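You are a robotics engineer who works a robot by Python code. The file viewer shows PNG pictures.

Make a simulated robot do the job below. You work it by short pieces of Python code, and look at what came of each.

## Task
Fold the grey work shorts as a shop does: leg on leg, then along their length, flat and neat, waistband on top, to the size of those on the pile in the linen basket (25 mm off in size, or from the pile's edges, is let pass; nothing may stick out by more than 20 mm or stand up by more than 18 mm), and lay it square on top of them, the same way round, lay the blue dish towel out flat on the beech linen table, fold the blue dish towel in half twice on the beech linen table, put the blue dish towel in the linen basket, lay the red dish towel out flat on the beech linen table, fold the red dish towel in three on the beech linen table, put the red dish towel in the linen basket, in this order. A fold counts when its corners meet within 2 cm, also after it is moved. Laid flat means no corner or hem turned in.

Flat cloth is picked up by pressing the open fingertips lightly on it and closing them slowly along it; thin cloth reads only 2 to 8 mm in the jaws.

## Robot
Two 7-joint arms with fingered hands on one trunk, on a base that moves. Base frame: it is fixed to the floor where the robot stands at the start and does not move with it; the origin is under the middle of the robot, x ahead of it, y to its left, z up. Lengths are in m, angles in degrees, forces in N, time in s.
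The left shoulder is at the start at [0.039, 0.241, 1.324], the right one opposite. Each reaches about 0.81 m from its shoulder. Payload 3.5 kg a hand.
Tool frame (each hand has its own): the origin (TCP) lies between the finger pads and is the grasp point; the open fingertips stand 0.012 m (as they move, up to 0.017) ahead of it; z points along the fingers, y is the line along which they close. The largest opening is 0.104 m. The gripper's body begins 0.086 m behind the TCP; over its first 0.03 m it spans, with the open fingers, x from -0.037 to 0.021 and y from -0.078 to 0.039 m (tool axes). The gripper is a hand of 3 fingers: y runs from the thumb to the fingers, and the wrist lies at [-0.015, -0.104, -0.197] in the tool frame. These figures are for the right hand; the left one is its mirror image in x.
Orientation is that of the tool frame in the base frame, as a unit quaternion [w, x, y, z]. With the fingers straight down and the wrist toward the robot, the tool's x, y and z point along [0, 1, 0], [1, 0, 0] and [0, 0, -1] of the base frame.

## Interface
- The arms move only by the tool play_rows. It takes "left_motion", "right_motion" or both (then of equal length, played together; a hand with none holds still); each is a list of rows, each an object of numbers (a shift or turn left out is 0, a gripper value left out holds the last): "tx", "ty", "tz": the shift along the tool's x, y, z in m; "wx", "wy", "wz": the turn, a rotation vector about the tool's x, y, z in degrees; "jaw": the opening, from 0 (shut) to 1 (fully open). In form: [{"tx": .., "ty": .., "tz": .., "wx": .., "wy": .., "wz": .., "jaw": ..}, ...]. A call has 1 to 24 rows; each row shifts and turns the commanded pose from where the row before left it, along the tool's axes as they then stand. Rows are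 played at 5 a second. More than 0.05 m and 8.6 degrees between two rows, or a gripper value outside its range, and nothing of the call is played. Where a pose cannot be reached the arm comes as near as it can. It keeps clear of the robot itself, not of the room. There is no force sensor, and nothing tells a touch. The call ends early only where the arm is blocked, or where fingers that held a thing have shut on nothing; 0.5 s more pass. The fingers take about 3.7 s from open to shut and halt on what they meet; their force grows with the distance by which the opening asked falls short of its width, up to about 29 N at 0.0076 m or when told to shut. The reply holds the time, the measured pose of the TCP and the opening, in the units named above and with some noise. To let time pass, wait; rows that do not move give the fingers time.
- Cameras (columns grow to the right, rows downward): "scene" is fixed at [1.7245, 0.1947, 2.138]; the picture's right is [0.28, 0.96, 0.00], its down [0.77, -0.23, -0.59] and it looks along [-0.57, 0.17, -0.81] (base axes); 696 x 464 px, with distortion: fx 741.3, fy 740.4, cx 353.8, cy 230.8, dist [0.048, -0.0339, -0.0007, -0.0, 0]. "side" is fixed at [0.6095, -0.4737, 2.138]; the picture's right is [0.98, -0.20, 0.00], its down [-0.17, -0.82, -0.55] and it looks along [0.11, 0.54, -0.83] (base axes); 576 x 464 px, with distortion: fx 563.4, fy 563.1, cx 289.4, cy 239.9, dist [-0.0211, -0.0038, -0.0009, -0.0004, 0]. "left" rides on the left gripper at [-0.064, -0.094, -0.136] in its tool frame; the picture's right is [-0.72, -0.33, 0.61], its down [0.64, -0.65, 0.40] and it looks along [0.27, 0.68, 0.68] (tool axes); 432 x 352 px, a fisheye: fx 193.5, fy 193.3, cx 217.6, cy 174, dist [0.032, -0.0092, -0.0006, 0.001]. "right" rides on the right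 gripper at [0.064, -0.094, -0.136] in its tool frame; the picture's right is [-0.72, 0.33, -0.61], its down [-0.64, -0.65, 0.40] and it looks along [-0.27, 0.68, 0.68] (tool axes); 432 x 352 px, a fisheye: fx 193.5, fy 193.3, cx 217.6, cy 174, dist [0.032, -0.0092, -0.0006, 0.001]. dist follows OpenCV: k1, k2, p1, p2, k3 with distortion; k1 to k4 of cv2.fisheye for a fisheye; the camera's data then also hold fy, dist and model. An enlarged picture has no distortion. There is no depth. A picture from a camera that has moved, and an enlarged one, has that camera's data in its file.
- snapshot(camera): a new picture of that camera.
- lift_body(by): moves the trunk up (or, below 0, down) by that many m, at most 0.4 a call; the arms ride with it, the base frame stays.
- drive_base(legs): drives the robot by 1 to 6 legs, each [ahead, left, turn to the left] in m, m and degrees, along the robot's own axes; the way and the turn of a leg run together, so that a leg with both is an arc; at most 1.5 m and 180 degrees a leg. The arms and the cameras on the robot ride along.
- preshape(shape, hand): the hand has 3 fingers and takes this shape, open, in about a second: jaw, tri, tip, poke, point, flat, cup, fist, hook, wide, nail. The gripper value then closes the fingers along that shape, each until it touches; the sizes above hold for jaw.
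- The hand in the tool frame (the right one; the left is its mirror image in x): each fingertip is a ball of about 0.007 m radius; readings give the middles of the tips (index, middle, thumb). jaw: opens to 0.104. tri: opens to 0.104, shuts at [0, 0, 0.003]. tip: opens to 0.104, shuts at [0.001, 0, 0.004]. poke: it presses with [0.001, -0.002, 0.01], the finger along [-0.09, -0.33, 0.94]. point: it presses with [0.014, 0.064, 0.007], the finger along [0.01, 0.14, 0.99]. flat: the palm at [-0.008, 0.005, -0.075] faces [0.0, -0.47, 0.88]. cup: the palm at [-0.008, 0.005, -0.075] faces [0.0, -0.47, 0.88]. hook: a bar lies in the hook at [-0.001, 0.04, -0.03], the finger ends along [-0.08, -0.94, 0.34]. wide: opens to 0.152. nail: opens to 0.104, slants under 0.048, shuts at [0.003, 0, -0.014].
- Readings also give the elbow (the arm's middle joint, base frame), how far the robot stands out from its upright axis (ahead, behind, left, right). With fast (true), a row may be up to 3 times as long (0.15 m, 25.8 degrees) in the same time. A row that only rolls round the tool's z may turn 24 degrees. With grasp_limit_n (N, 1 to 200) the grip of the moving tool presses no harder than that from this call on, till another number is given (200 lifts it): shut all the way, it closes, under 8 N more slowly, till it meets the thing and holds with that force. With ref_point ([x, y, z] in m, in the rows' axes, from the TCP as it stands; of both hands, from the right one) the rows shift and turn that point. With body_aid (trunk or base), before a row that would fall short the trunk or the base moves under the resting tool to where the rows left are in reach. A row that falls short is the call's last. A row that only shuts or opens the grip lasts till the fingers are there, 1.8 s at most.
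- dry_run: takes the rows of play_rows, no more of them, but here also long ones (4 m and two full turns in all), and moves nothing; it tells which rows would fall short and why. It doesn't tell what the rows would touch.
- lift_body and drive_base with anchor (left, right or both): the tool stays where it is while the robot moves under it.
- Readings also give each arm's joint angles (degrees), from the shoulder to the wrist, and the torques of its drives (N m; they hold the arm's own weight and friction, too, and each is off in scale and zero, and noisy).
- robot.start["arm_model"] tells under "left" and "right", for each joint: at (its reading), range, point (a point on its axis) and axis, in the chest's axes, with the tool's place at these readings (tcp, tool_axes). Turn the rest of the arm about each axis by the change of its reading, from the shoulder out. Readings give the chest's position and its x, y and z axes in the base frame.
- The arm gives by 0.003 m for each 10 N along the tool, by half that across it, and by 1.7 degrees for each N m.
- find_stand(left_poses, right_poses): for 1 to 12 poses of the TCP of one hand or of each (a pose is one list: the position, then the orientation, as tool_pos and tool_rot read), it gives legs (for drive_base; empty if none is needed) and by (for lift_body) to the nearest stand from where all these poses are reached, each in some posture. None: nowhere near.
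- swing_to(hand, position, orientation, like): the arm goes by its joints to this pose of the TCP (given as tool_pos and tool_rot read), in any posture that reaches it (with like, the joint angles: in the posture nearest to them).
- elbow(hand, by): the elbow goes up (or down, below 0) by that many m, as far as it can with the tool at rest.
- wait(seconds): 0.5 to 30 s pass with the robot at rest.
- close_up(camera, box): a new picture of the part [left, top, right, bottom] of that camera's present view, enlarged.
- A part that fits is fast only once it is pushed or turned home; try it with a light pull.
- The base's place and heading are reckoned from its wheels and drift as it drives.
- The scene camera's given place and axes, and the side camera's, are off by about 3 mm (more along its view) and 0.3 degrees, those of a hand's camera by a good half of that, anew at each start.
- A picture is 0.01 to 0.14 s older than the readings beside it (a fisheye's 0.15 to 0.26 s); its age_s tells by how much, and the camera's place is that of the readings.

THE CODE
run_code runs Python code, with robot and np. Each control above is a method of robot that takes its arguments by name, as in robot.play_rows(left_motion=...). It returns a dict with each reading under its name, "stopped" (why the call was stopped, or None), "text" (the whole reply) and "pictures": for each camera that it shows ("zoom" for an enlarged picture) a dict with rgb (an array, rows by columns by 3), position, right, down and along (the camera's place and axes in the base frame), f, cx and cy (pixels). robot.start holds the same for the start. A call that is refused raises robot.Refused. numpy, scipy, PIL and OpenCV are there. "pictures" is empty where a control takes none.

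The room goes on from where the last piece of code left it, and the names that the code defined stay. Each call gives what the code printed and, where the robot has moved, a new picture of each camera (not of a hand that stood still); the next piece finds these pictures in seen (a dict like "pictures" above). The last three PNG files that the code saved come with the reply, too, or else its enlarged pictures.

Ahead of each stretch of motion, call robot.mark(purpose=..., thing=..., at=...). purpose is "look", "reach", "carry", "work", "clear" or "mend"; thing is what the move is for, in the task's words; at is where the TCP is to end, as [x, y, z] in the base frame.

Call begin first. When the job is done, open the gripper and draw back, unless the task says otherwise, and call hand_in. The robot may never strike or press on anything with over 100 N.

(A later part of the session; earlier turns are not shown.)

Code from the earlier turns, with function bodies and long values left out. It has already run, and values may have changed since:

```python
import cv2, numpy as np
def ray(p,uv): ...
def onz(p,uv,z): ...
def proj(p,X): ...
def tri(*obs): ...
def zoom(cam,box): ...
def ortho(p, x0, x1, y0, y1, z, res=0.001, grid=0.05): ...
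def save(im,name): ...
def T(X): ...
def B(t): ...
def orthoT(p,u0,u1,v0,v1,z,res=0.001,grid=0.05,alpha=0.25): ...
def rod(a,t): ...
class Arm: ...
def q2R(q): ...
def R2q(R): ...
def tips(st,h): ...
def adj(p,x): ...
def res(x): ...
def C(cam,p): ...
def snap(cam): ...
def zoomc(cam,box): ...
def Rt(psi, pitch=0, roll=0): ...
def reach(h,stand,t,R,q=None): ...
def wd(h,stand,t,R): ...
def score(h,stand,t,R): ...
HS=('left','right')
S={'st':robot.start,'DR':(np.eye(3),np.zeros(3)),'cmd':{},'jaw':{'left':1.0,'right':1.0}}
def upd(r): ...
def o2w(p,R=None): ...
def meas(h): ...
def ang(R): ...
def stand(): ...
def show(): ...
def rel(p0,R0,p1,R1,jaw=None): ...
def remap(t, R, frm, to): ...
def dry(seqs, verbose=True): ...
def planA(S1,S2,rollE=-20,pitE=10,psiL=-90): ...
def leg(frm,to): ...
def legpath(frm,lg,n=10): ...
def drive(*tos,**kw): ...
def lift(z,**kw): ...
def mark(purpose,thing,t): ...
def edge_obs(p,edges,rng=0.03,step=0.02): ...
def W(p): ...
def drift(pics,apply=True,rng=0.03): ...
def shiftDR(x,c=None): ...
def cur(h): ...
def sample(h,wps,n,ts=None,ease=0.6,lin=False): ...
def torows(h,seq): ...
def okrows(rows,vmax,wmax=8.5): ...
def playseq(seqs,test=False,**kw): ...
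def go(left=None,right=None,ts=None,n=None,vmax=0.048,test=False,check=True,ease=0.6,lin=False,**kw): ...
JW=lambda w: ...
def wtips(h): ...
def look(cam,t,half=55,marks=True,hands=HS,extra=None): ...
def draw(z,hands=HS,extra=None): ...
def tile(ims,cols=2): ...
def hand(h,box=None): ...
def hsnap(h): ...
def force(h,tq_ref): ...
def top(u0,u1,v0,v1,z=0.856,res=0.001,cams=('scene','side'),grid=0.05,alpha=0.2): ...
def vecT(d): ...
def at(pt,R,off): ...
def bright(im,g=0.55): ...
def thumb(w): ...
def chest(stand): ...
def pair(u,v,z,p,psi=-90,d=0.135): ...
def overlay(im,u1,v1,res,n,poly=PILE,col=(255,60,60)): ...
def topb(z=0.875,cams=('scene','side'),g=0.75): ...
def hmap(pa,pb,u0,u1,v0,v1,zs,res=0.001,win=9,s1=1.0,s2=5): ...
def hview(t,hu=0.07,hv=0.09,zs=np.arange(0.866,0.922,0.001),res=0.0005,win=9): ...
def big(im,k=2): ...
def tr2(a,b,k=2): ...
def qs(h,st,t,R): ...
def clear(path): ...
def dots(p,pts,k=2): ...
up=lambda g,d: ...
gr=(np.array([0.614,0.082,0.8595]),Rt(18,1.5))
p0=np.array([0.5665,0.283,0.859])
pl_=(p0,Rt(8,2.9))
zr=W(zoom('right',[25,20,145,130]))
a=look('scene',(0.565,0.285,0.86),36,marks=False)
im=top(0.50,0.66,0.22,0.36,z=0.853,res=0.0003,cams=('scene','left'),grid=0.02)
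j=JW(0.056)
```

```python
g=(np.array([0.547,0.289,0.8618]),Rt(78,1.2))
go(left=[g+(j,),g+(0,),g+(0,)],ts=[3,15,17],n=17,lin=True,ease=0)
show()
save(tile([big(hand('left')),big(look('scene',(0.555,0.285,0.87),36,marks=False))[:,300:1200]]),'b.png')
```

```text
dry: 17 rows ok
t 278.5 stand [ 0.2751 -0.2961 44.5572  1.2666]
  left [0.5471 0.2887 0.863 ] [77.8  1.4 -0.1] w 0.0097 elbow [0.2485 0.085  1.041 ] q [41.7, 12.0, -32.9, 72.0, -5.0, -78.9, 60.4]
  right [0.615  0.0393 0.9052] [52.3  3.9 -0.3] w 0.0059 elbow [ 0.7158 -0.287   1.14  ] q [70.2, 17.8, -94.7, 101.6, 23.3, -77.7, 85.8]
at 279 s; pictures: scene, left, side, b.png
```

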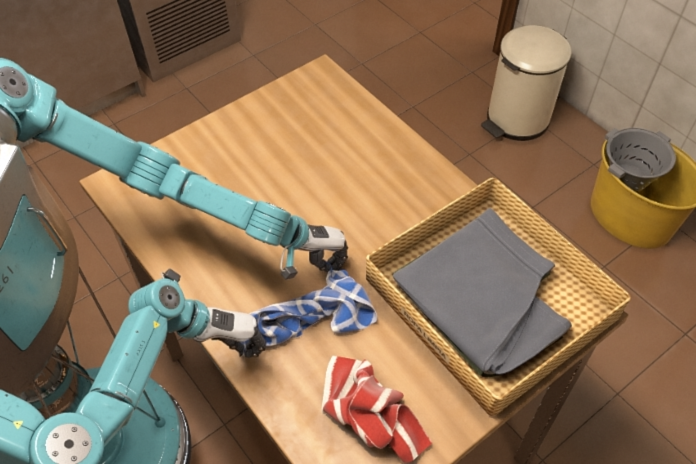

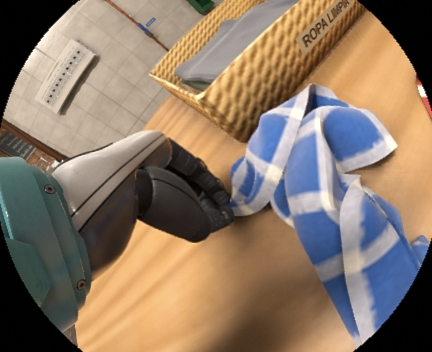

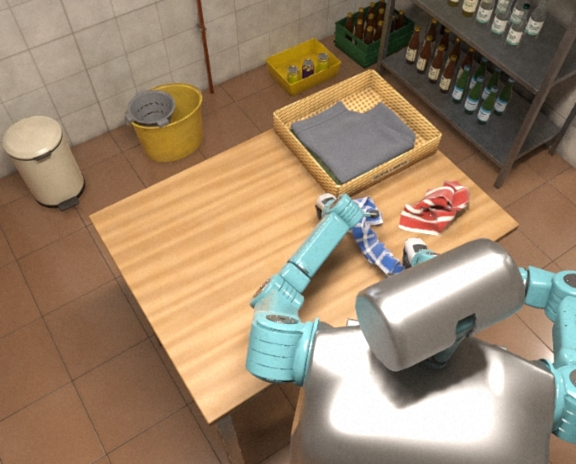

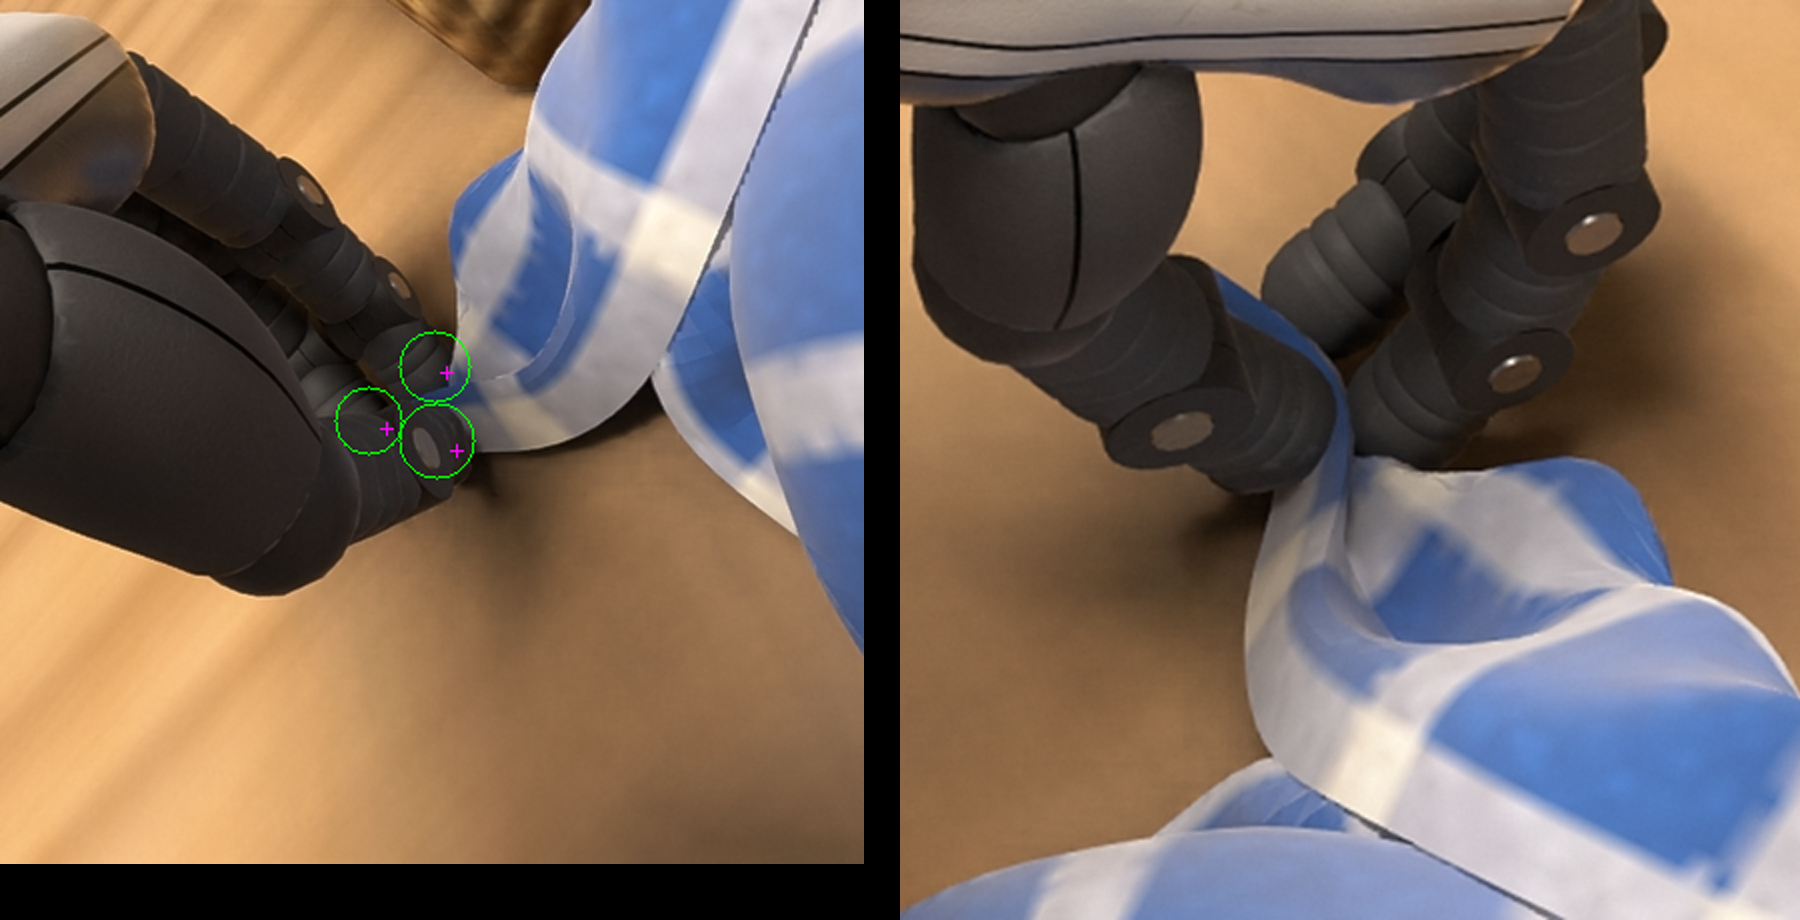

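```python
mark('work','blue dish towel',(0.22,0.38,1.17))
go(left=[((0.535,0.288,0.90),Rt(78,3),0),((0.42,0.31,1.04),Rt(78,15),0),((0.23,0.37,1.17),Rt(78,28),0)],
   right=[((0.612,0.042,0.93),Rt(54,5),0),((0.585,0.09,1.05),Rt(68,15),0),((0.54,0.19,1.17),Rt(85,28),0)],ts=[3,9,16],n=16)
show()
save(big(look('scene',(0.4,0.27,1.03),150,marks=False)),'a.png')
```

```text
dry: 16 rows ok
t 282.4 stand [ 0.2751 -0.2961 44.5572  1.2662]
  left [0.2301 0.3696 1.1698] [77.9 28.  -0.2] w 0.0097 elbow [-0.0075  0.1163  1.098 ] q [9.1, 53.4, 27.2, 133.2, 24.3, -91.6, 38.5]
  right [0.5396 0.19   1.1706] [84.9 27.9  0.1] w 0.0039 elbow [ 0.6984 -0.2213  1.256 ] q [92.5, 6.6, -81.5, 93.6, 35.9, -56.3, 59.7]
at 283 s; pictures: scene, right, left, side, a.png
```

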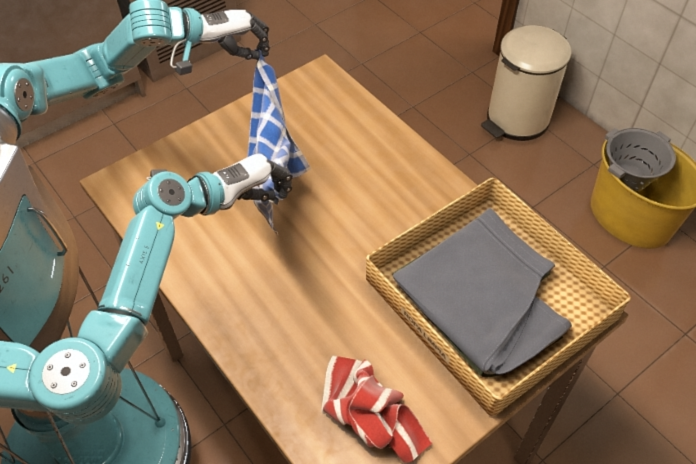

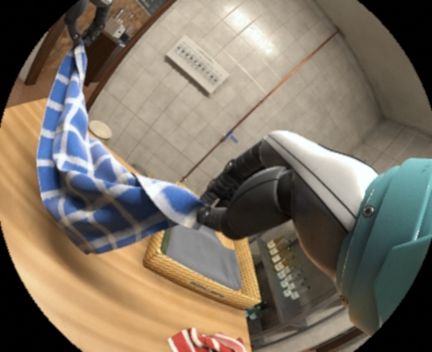

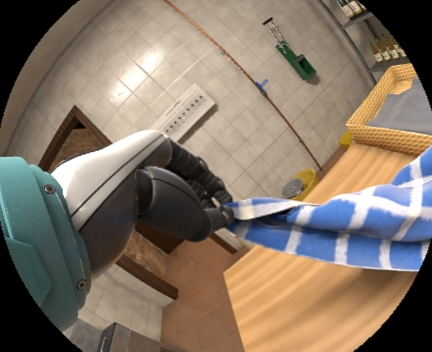

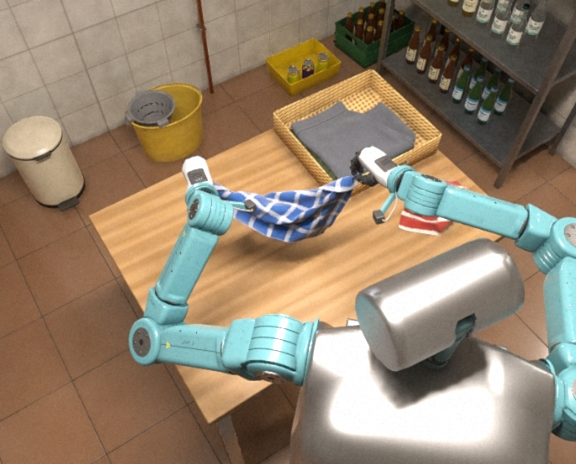

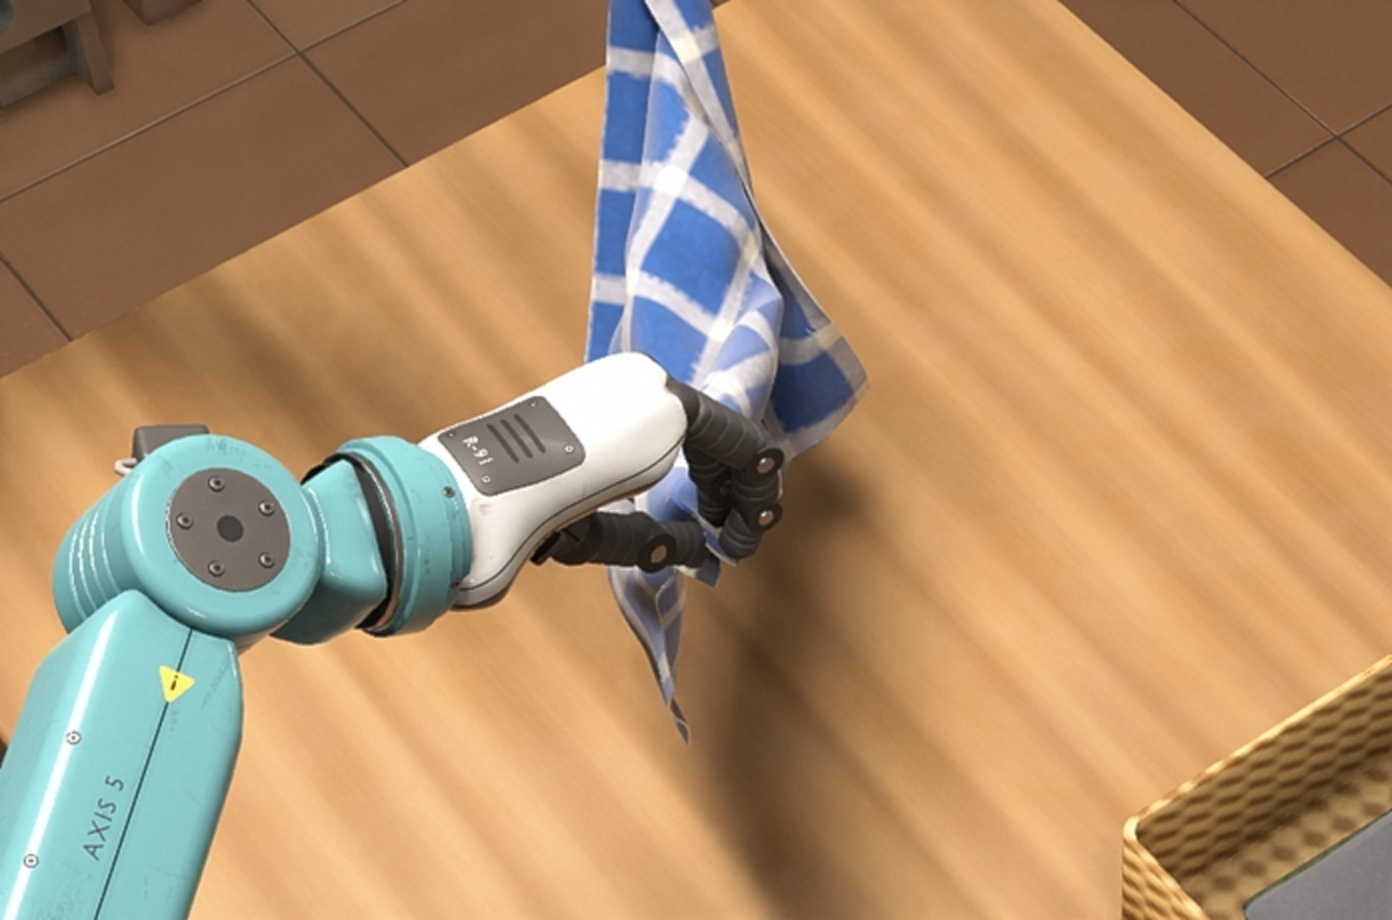

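```python
save(big(look('side',(0.39,0.28,1.08),90,marks=False)),'a.png')
zr=W(zoom('right',[20,30,230,270])); zl=W(zoom('left',[215,110,431,320]))
save(big(zr['rgb'],3),'b.png'); save(big(zl['rgb'],3),'c.png')
```

```text
at 285 s; pictures: a.png, b.png, c.png
```

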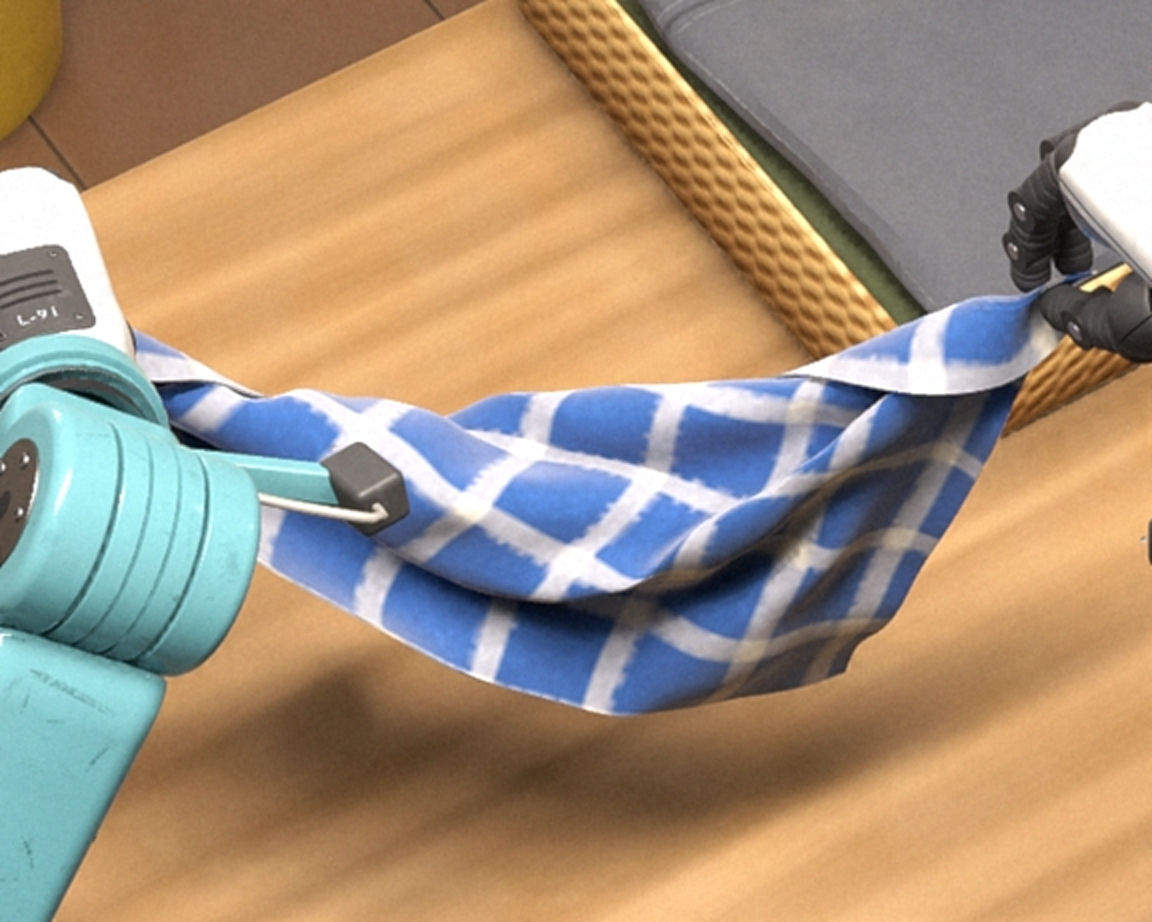

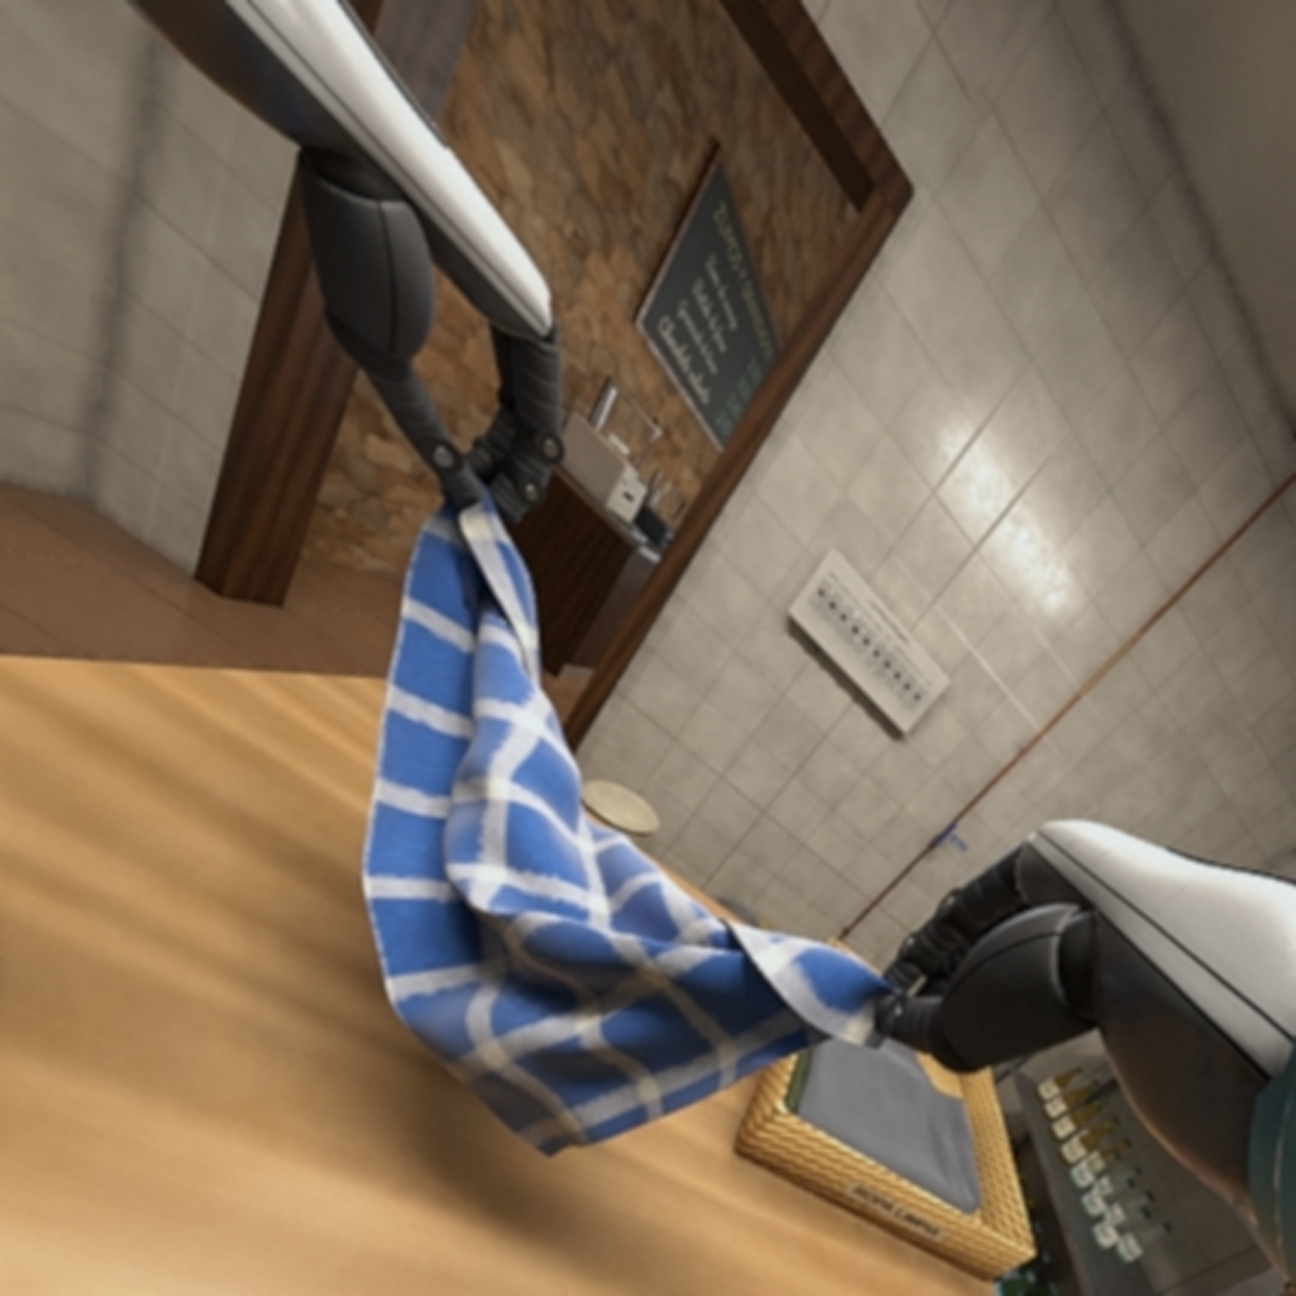

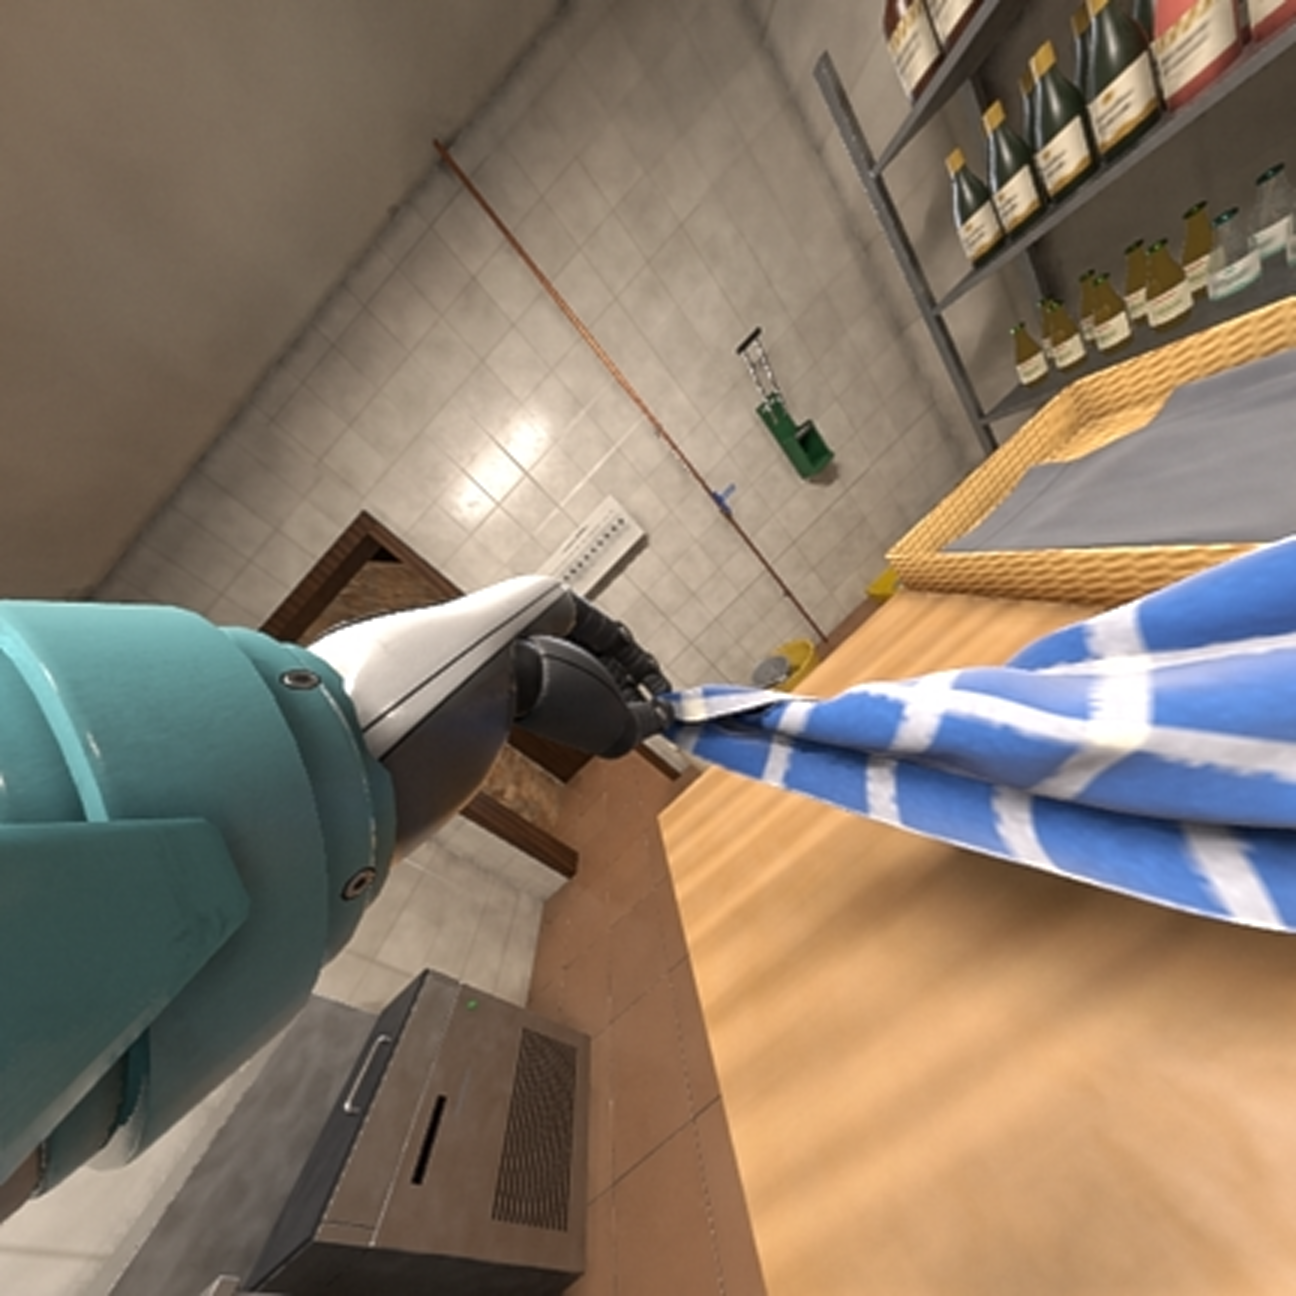

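```python
a=look('scene',(0.38,0.28,1.02),100,marks=False); b=look('side',(0.39,0.28,1.05),85,marks=False)
save(big(a),'a.png'); save(big(b),'b.png')
```

```text
at 285 s; pictures: a.png, b.png
```

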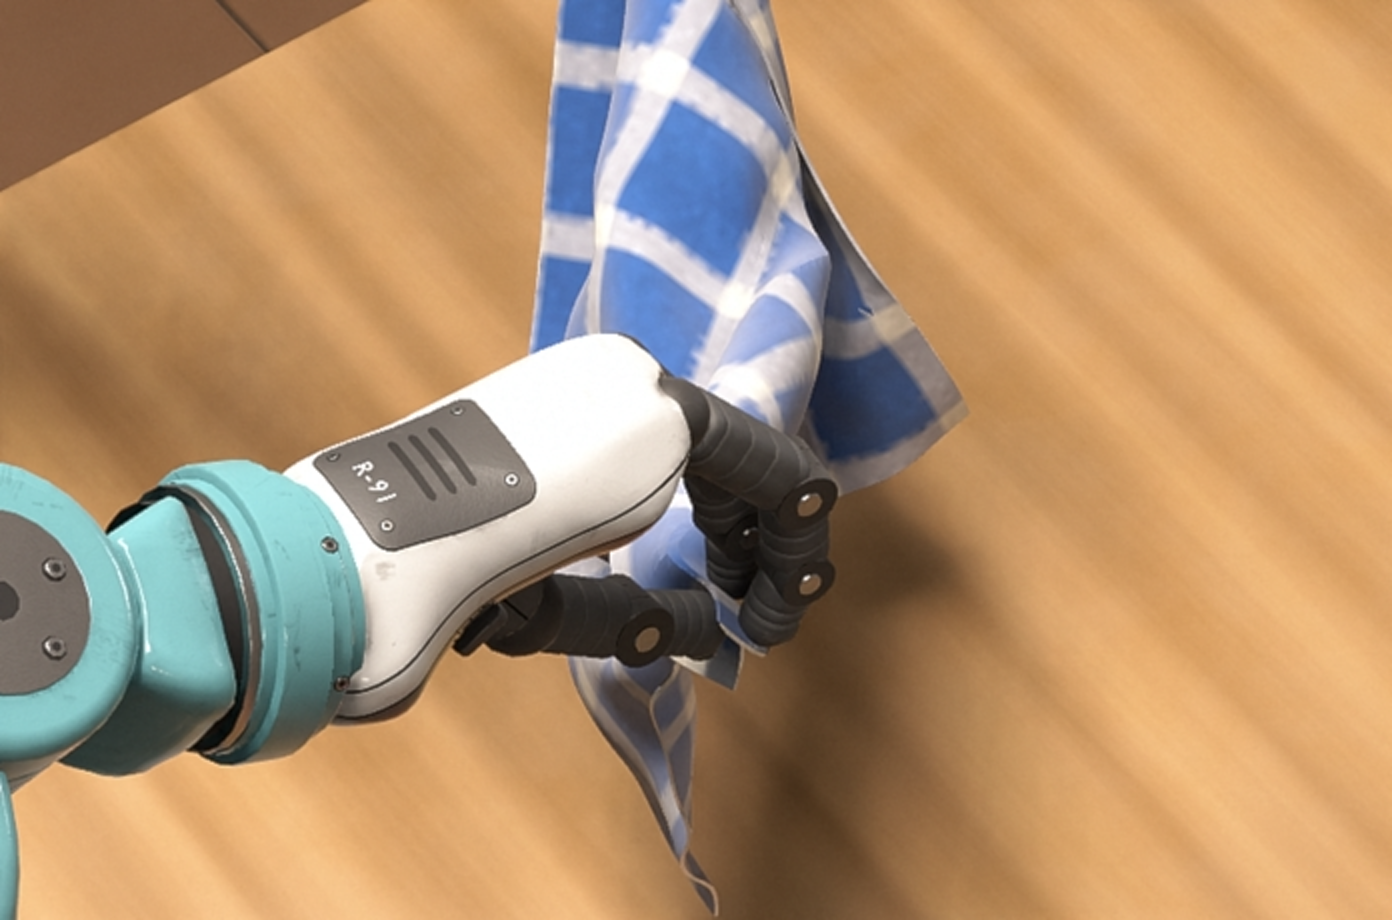

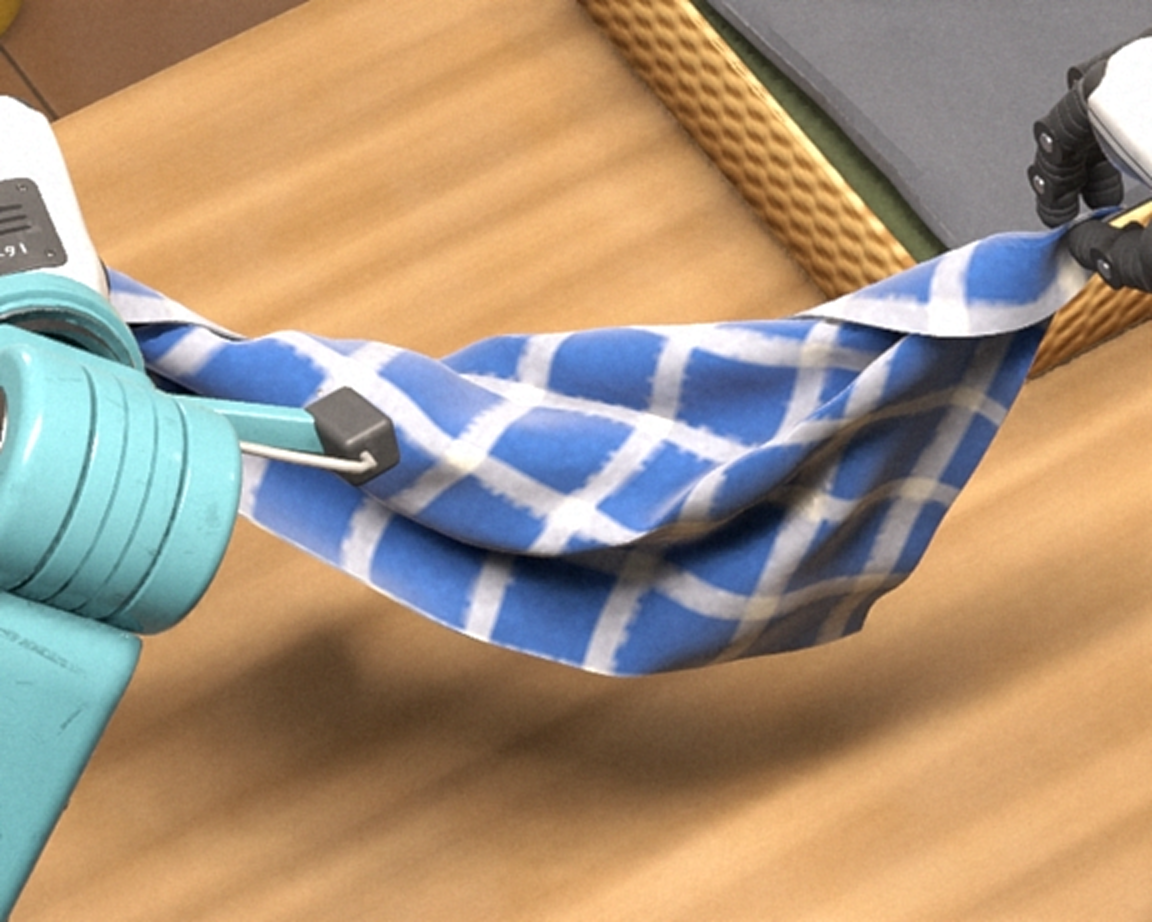

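```python
pa,pb=S['zscene'],S['zside']
c,e=tr2((716,914),(862,630)); print(c,e,[np.linalg.norm(c-meas(h)[0]) for h in HS])
for z in (0.88,0.90,0.92,0.94,0.96):
    d=T(onz(pa,(968/2,411/2),z)); print(d,[round(np.linalg.norm(d-meas(h)[0]),3) for h in HS])
```

```text
[0.4737 0.2149 0.9567] [0.0008, 0.0008] [np.float64(0.3586935751850467), np.float64(0.22517644097201445)]
[0.3089 0.4211 0.88  ] [np.float64(0.305), np.float64(0.437)]
[0.3237 0.4113 0.9   ] [np.float64(0.289), np.float64(0.411)]
[0.3384 0.4015 0.92  ] [np.float64(0.274), np.float64(0.385)]
[0.3532 0.3917 0.94  ] [np.float64(0.262), np.float64(0.359)]
[0.368 0.382 0.96 ] [np.float64(0.251), np.float64(0.333)]
at 285 s; pictures: none, as the robot has not moved
```

```python
F=(0.34,-0.285,90,1.2662)
L0,R0_=meas('left'),meas('right')
L1=((0.145,0.125,1.12),Rt(105,25)); R1=((0.445,0.325,1.12),Rt(130,25))
L2=((0.13,0.115,0.868),Rt(105,10)); R2=((0.46,0.335,0.868),Rt(130,10))
r=dry({'left':[(F,)+L0,(F,)+L1,(F,)+L2],'right':[(F,)+R0_,(F,)+R1,(F,)+R2]})
for h,g in (('left',L0),('left',L1),('left',L2),('right',R0_),('right',R1),('right',R2)): print(h,qs(h,F,*g))
print(clear([F[:3]]))
```

```text
left hand would fall short: row 2, 3 (row 2: joint 4, 6 at its end (1 is at the shoulder); short by 0.042 m and 4.0 degrees; another posture of the arm reaches the last pose; with body_aid the robot looks for a place from which the rows are in reach)
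left fingertips at the last pose, as now bent (base frame): [[0.867, 0.151, 0.867], [0.85, 0.153, 0.868], [0.859, 0.138, 0.868]]
right fingertips at the last pose, as now bent (base frame): [[1.247, 0.195, 0.865], [1.264, 0.197, 0.866], [1.254, 0.181, 0.865]]
left ([57, 7, -21, 96, 12, -77, 15], 0.0003, 0.432)
left ([27, -12, -23, 141, -42, -110, 5], 0.0428, 0.197)
left ([-9, 5, -14, 127, -22, -71, 30], 0.0, 0.309)
right ([140, 47, -130, 141, 38, -76, 111], 0.0055, 0.243)
right ([54, 24, -27, 96, 51, -66, -4], 0.0, 0.43)
right ([47, 18, -39, 65, 53, -47, -22], 0.0, 0.521)
[([0.04, -0.06, 45.44], np.float64(0.282), np.float64(-0.28), np.float64(0.28))]
at 285 s; pictures: scene, side
```

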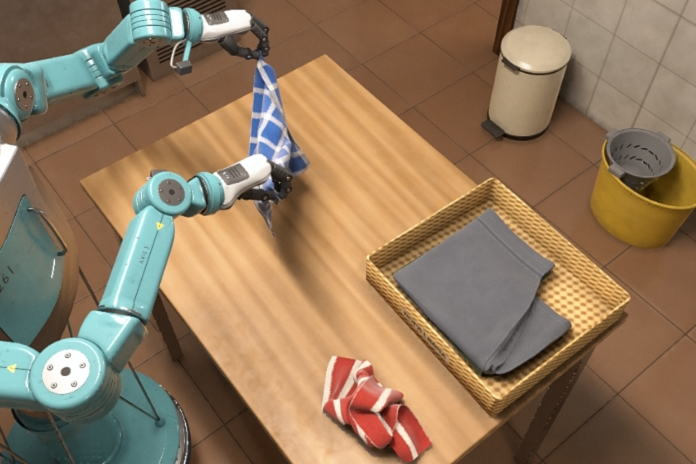

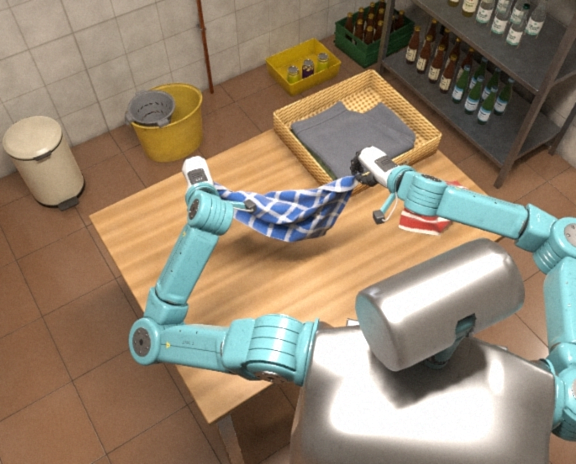

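```python
F=(0.42,-0.29,90,1.2662); now=stand()
L1=((0.145,0.19,1.10),Rt(85,8)); R1=((0.445,0.39,1.10),Rt(125,22))
L2=((0.13,0.17,0.868),Rt(90,8)); R2=((0.46,0.39,0.868),Rt(125,12))
r=dry({'left':[(F,)+L1,(F,)+L2],'right':[(F,)+R1,(F,)+R2]})
for h,g in (('left',L1),('left',L2),('right',R1),('right',R2)): print(h,qs(h,F,*g))
print(clear([F[:3]]))
```

```text
every row is in reach
left fingertips at the last pose, as now bent (base frame): [[0.826, 0.239, 0.867], [0.809, 0.244, 0.867], [0.815, 0.228, 0.868]]
right fingertips at the last pose, as now bent (base frame): [[1.204, 0.285, 0.866], [1.221, 0.286, 0.867], [1.21, 0.271, 0.865]]
left ([36, 32, -5, 129, 34, -106, 21], 0.0, 0.305)
left ([2, 27, -6, 116, 14, -64, 19], 0.0, 0.356)
right ([64, 5, -30, 71, 37, -61, -4], 0.0, 0.507)
right ([60, -2, -36, 31, 48, -35, -27], 0.0002, 0.575)
[([0.06, -0.13, 45.44], np.float64(0.287), np.float64(-0.29), np.float64(0.28))]
at 285 s; pictures: scene, side
```

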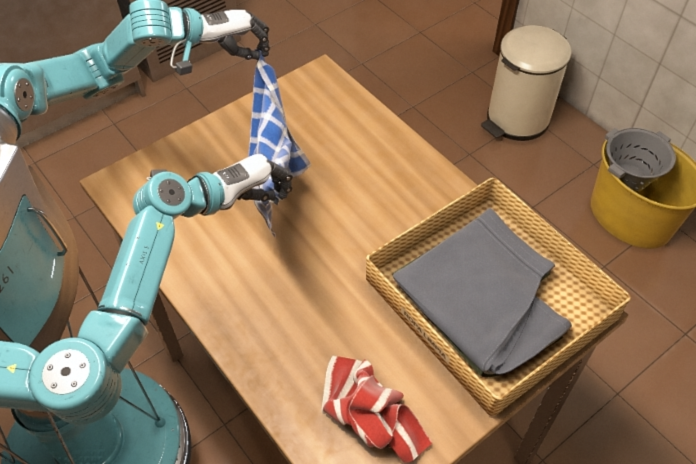

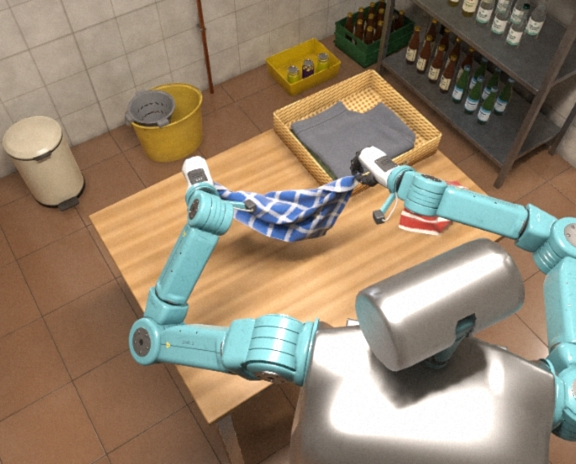

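```python
mark('work','blue dish towel',(0.145,0.175,1.10))
drive(F[:3])
x=drift([hsnap('left'),hsnap('right')]); show()
L1=((0.145,0.175,1.105),Rt(88,9)); R1=((0.445,0.375,1.105),Rt(125,24))
go(left=[L1+(0,)],right=[R1+(0,)],n=12)
robot.wait(seconds=0.6)
show()
a=look('scene',(0.3,0.27,0.98),120,marks=True); b=look('side',(0.3,0.27,0.98),100,marks=True)
save(big(a),'a.png'); save(big(b),'b.png')
```

```text
drift [0.0003 0.0018] 0.7921167053987911 n 51 inl [(0.0, 17), (0.9955, 0), (-0.003, 0), (0.6935, 34)]
t 287.8 stand [ 0.423  -0.2842 90.2493  1.2662]
  left [-0.0866  0.1485  1.1698] [123.7  28.   -0.1] w 0.0097 elbow [-0.071  -0.1986  1.098 ] q [9.3, 53.5, 27.0, 133.1, 24.2, -91.6, 38.5]
  right [0.2585 0.2441 1.1702] [130.6  27.8   0.1] w 0.0039 elbow [0.6639 0.0715 1.256 ] q [92.4, 6.6, -81.5, 93.7, 35.8, -56.3, 59.8]
dry: 12 rows ok
t 291.9 stand [ 0.4232 -0.2841 90.2493  1.2667]
  left [0.1446 0.1757 1.1061] [88.   9.1 -0.2] w 0.0097 elbow [-0.0319 -0.0967  1.097 ] q [37.4, 45.2, -13.3, 133.3, 40.6, -99.8, 36.7]
  right [0.4446 0.375  1.1047] [125.   24.1  -0.3] w 0.0039 elbow [0.7658 0.0522 1.241 ] q [89.5, 26.2, -86.0, 79.8, 55.0, -34.8, 34.6]
at 293 s; pictures: scene, right, left, side, a.png, b.png
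```

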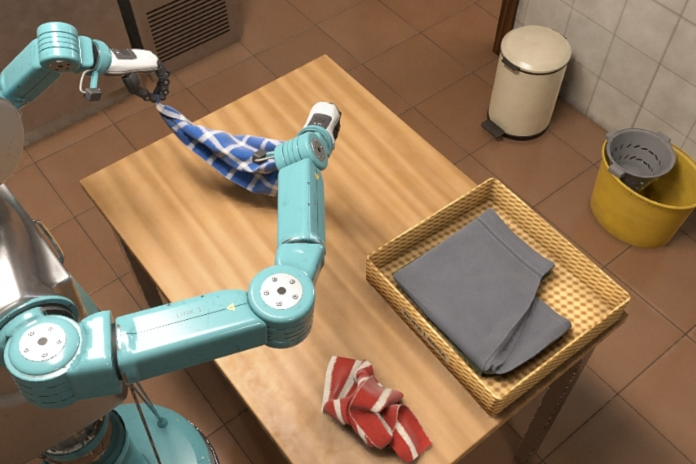

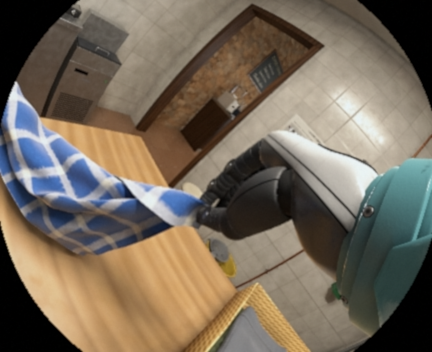

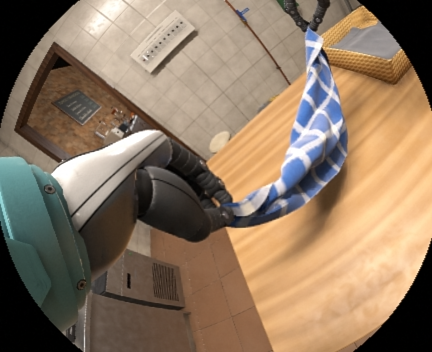

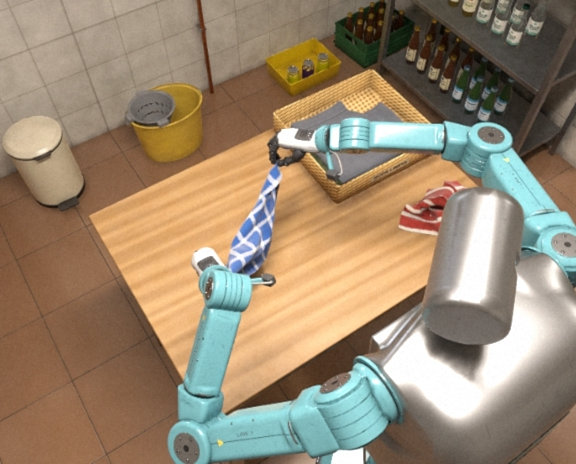

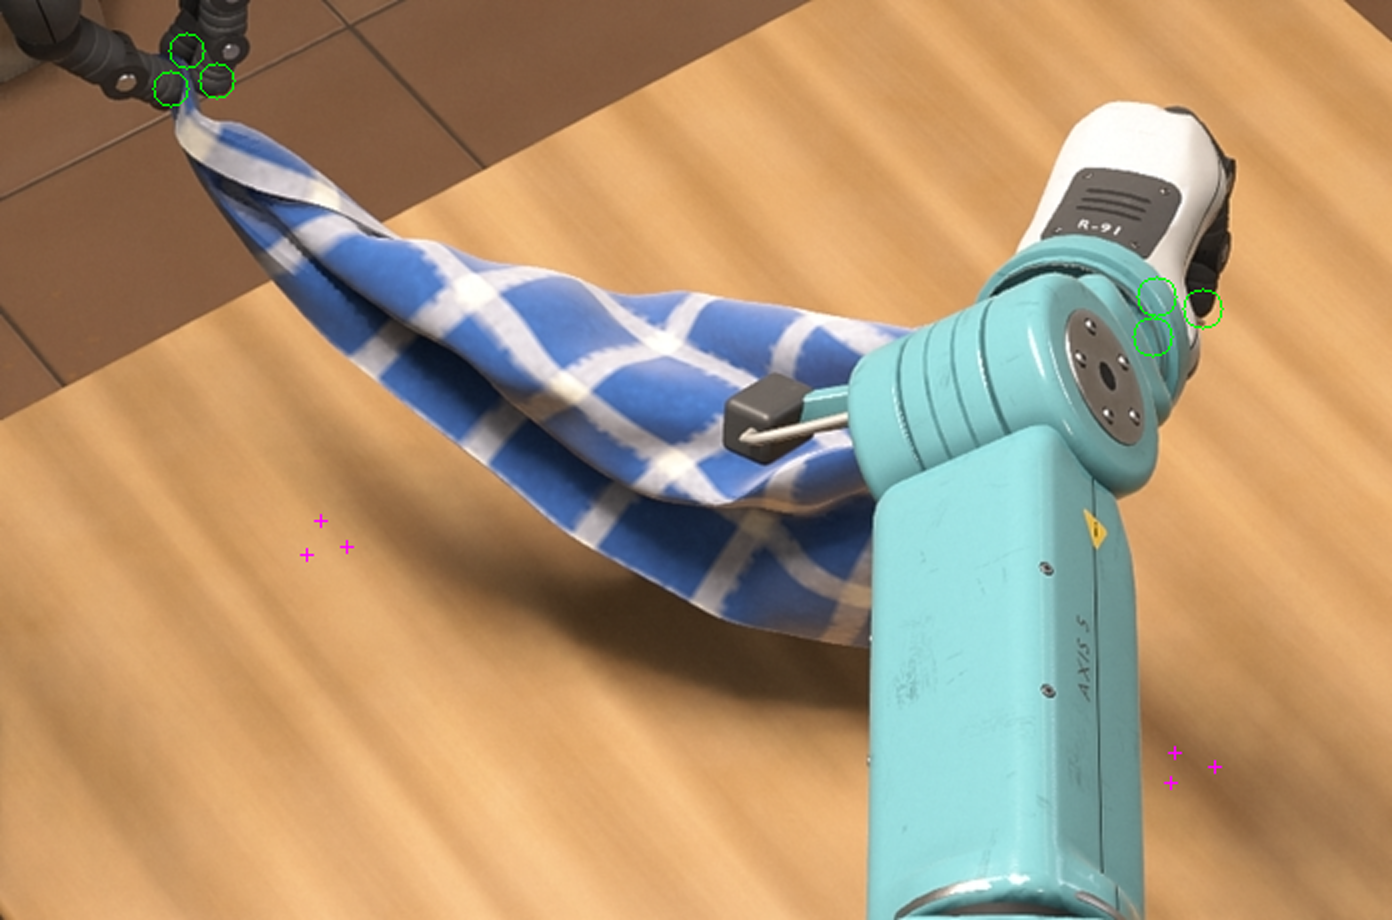

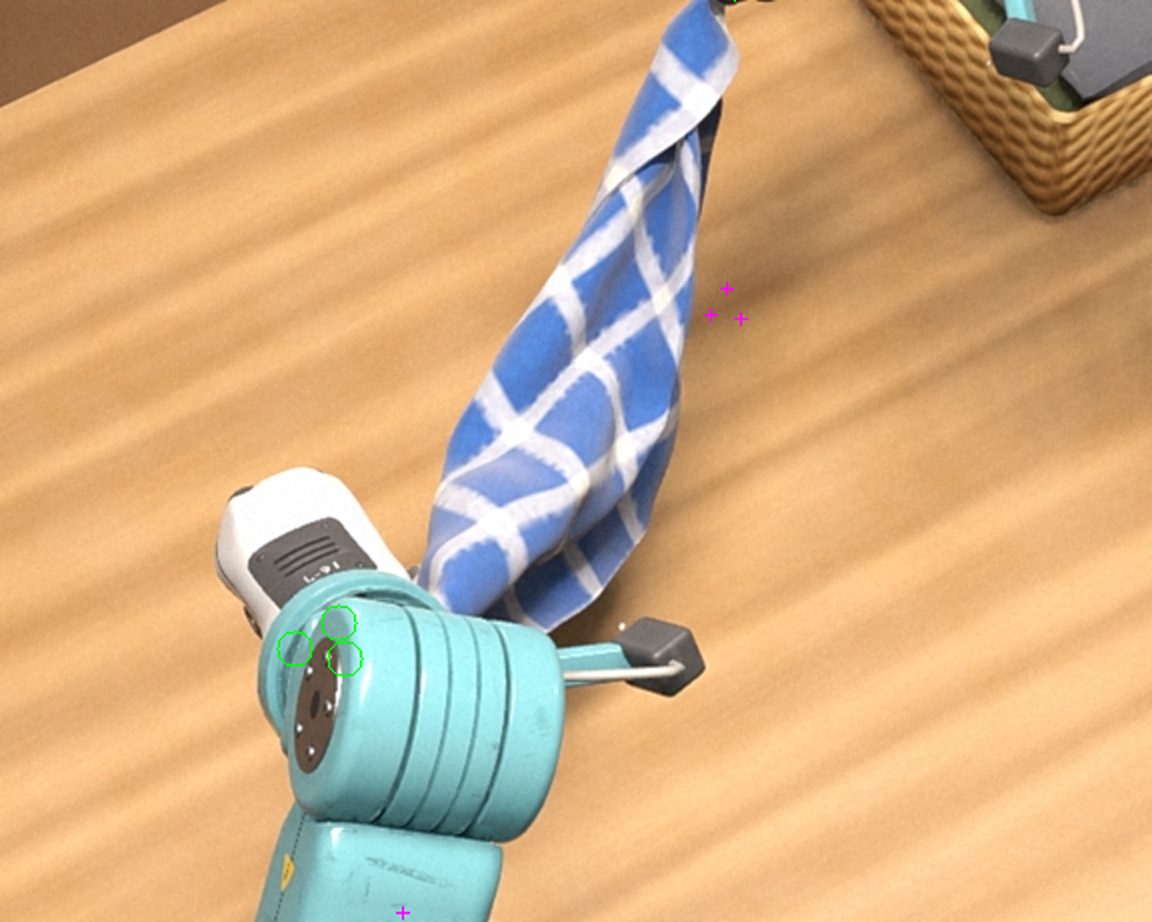

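```python
go(left=[((0.148,0.168,1.06),Rt(88,9),0),((0.152,0.158,0.99),Rt(88,9),0)],right=[((0.44,0.385,1.04),Rt(125,24),0),((0.445,0.378,0.98),Rt(125,24),0)],n=8)
show()
a=look('scene',(0.3,0.27,0.92),110,marks=False); b=look('side',(0.3,0.27,0.92),90,marks=False)
save(big(a),'a.png'); save(big(b),'b.png')
```

```text
dry: 8 rows ok
t 294.6 stand [ 0.4232 -0.2841 90.2493  1.266 ]
  left [0.1517 0.1579 0.9901] [88.   9.1 -0.1] w 0.0097 elbow [-0.0307 -0.1735  1.055 ] q [14.4, 45.5, -15.5, 133.9, 24.9, -81.2, 37.6]
  right [0.4445 0.3783 0.9803] [125.   24.2  -0.3] w 0.0039 elbow [0.7476 0.0443 1.172 ] q [75.8, 22.6, -86.8, 70.8, 41.0, -23.6, 38.4]
at 295 s; pictures: scene, right, left, side, a.png, b.png
```

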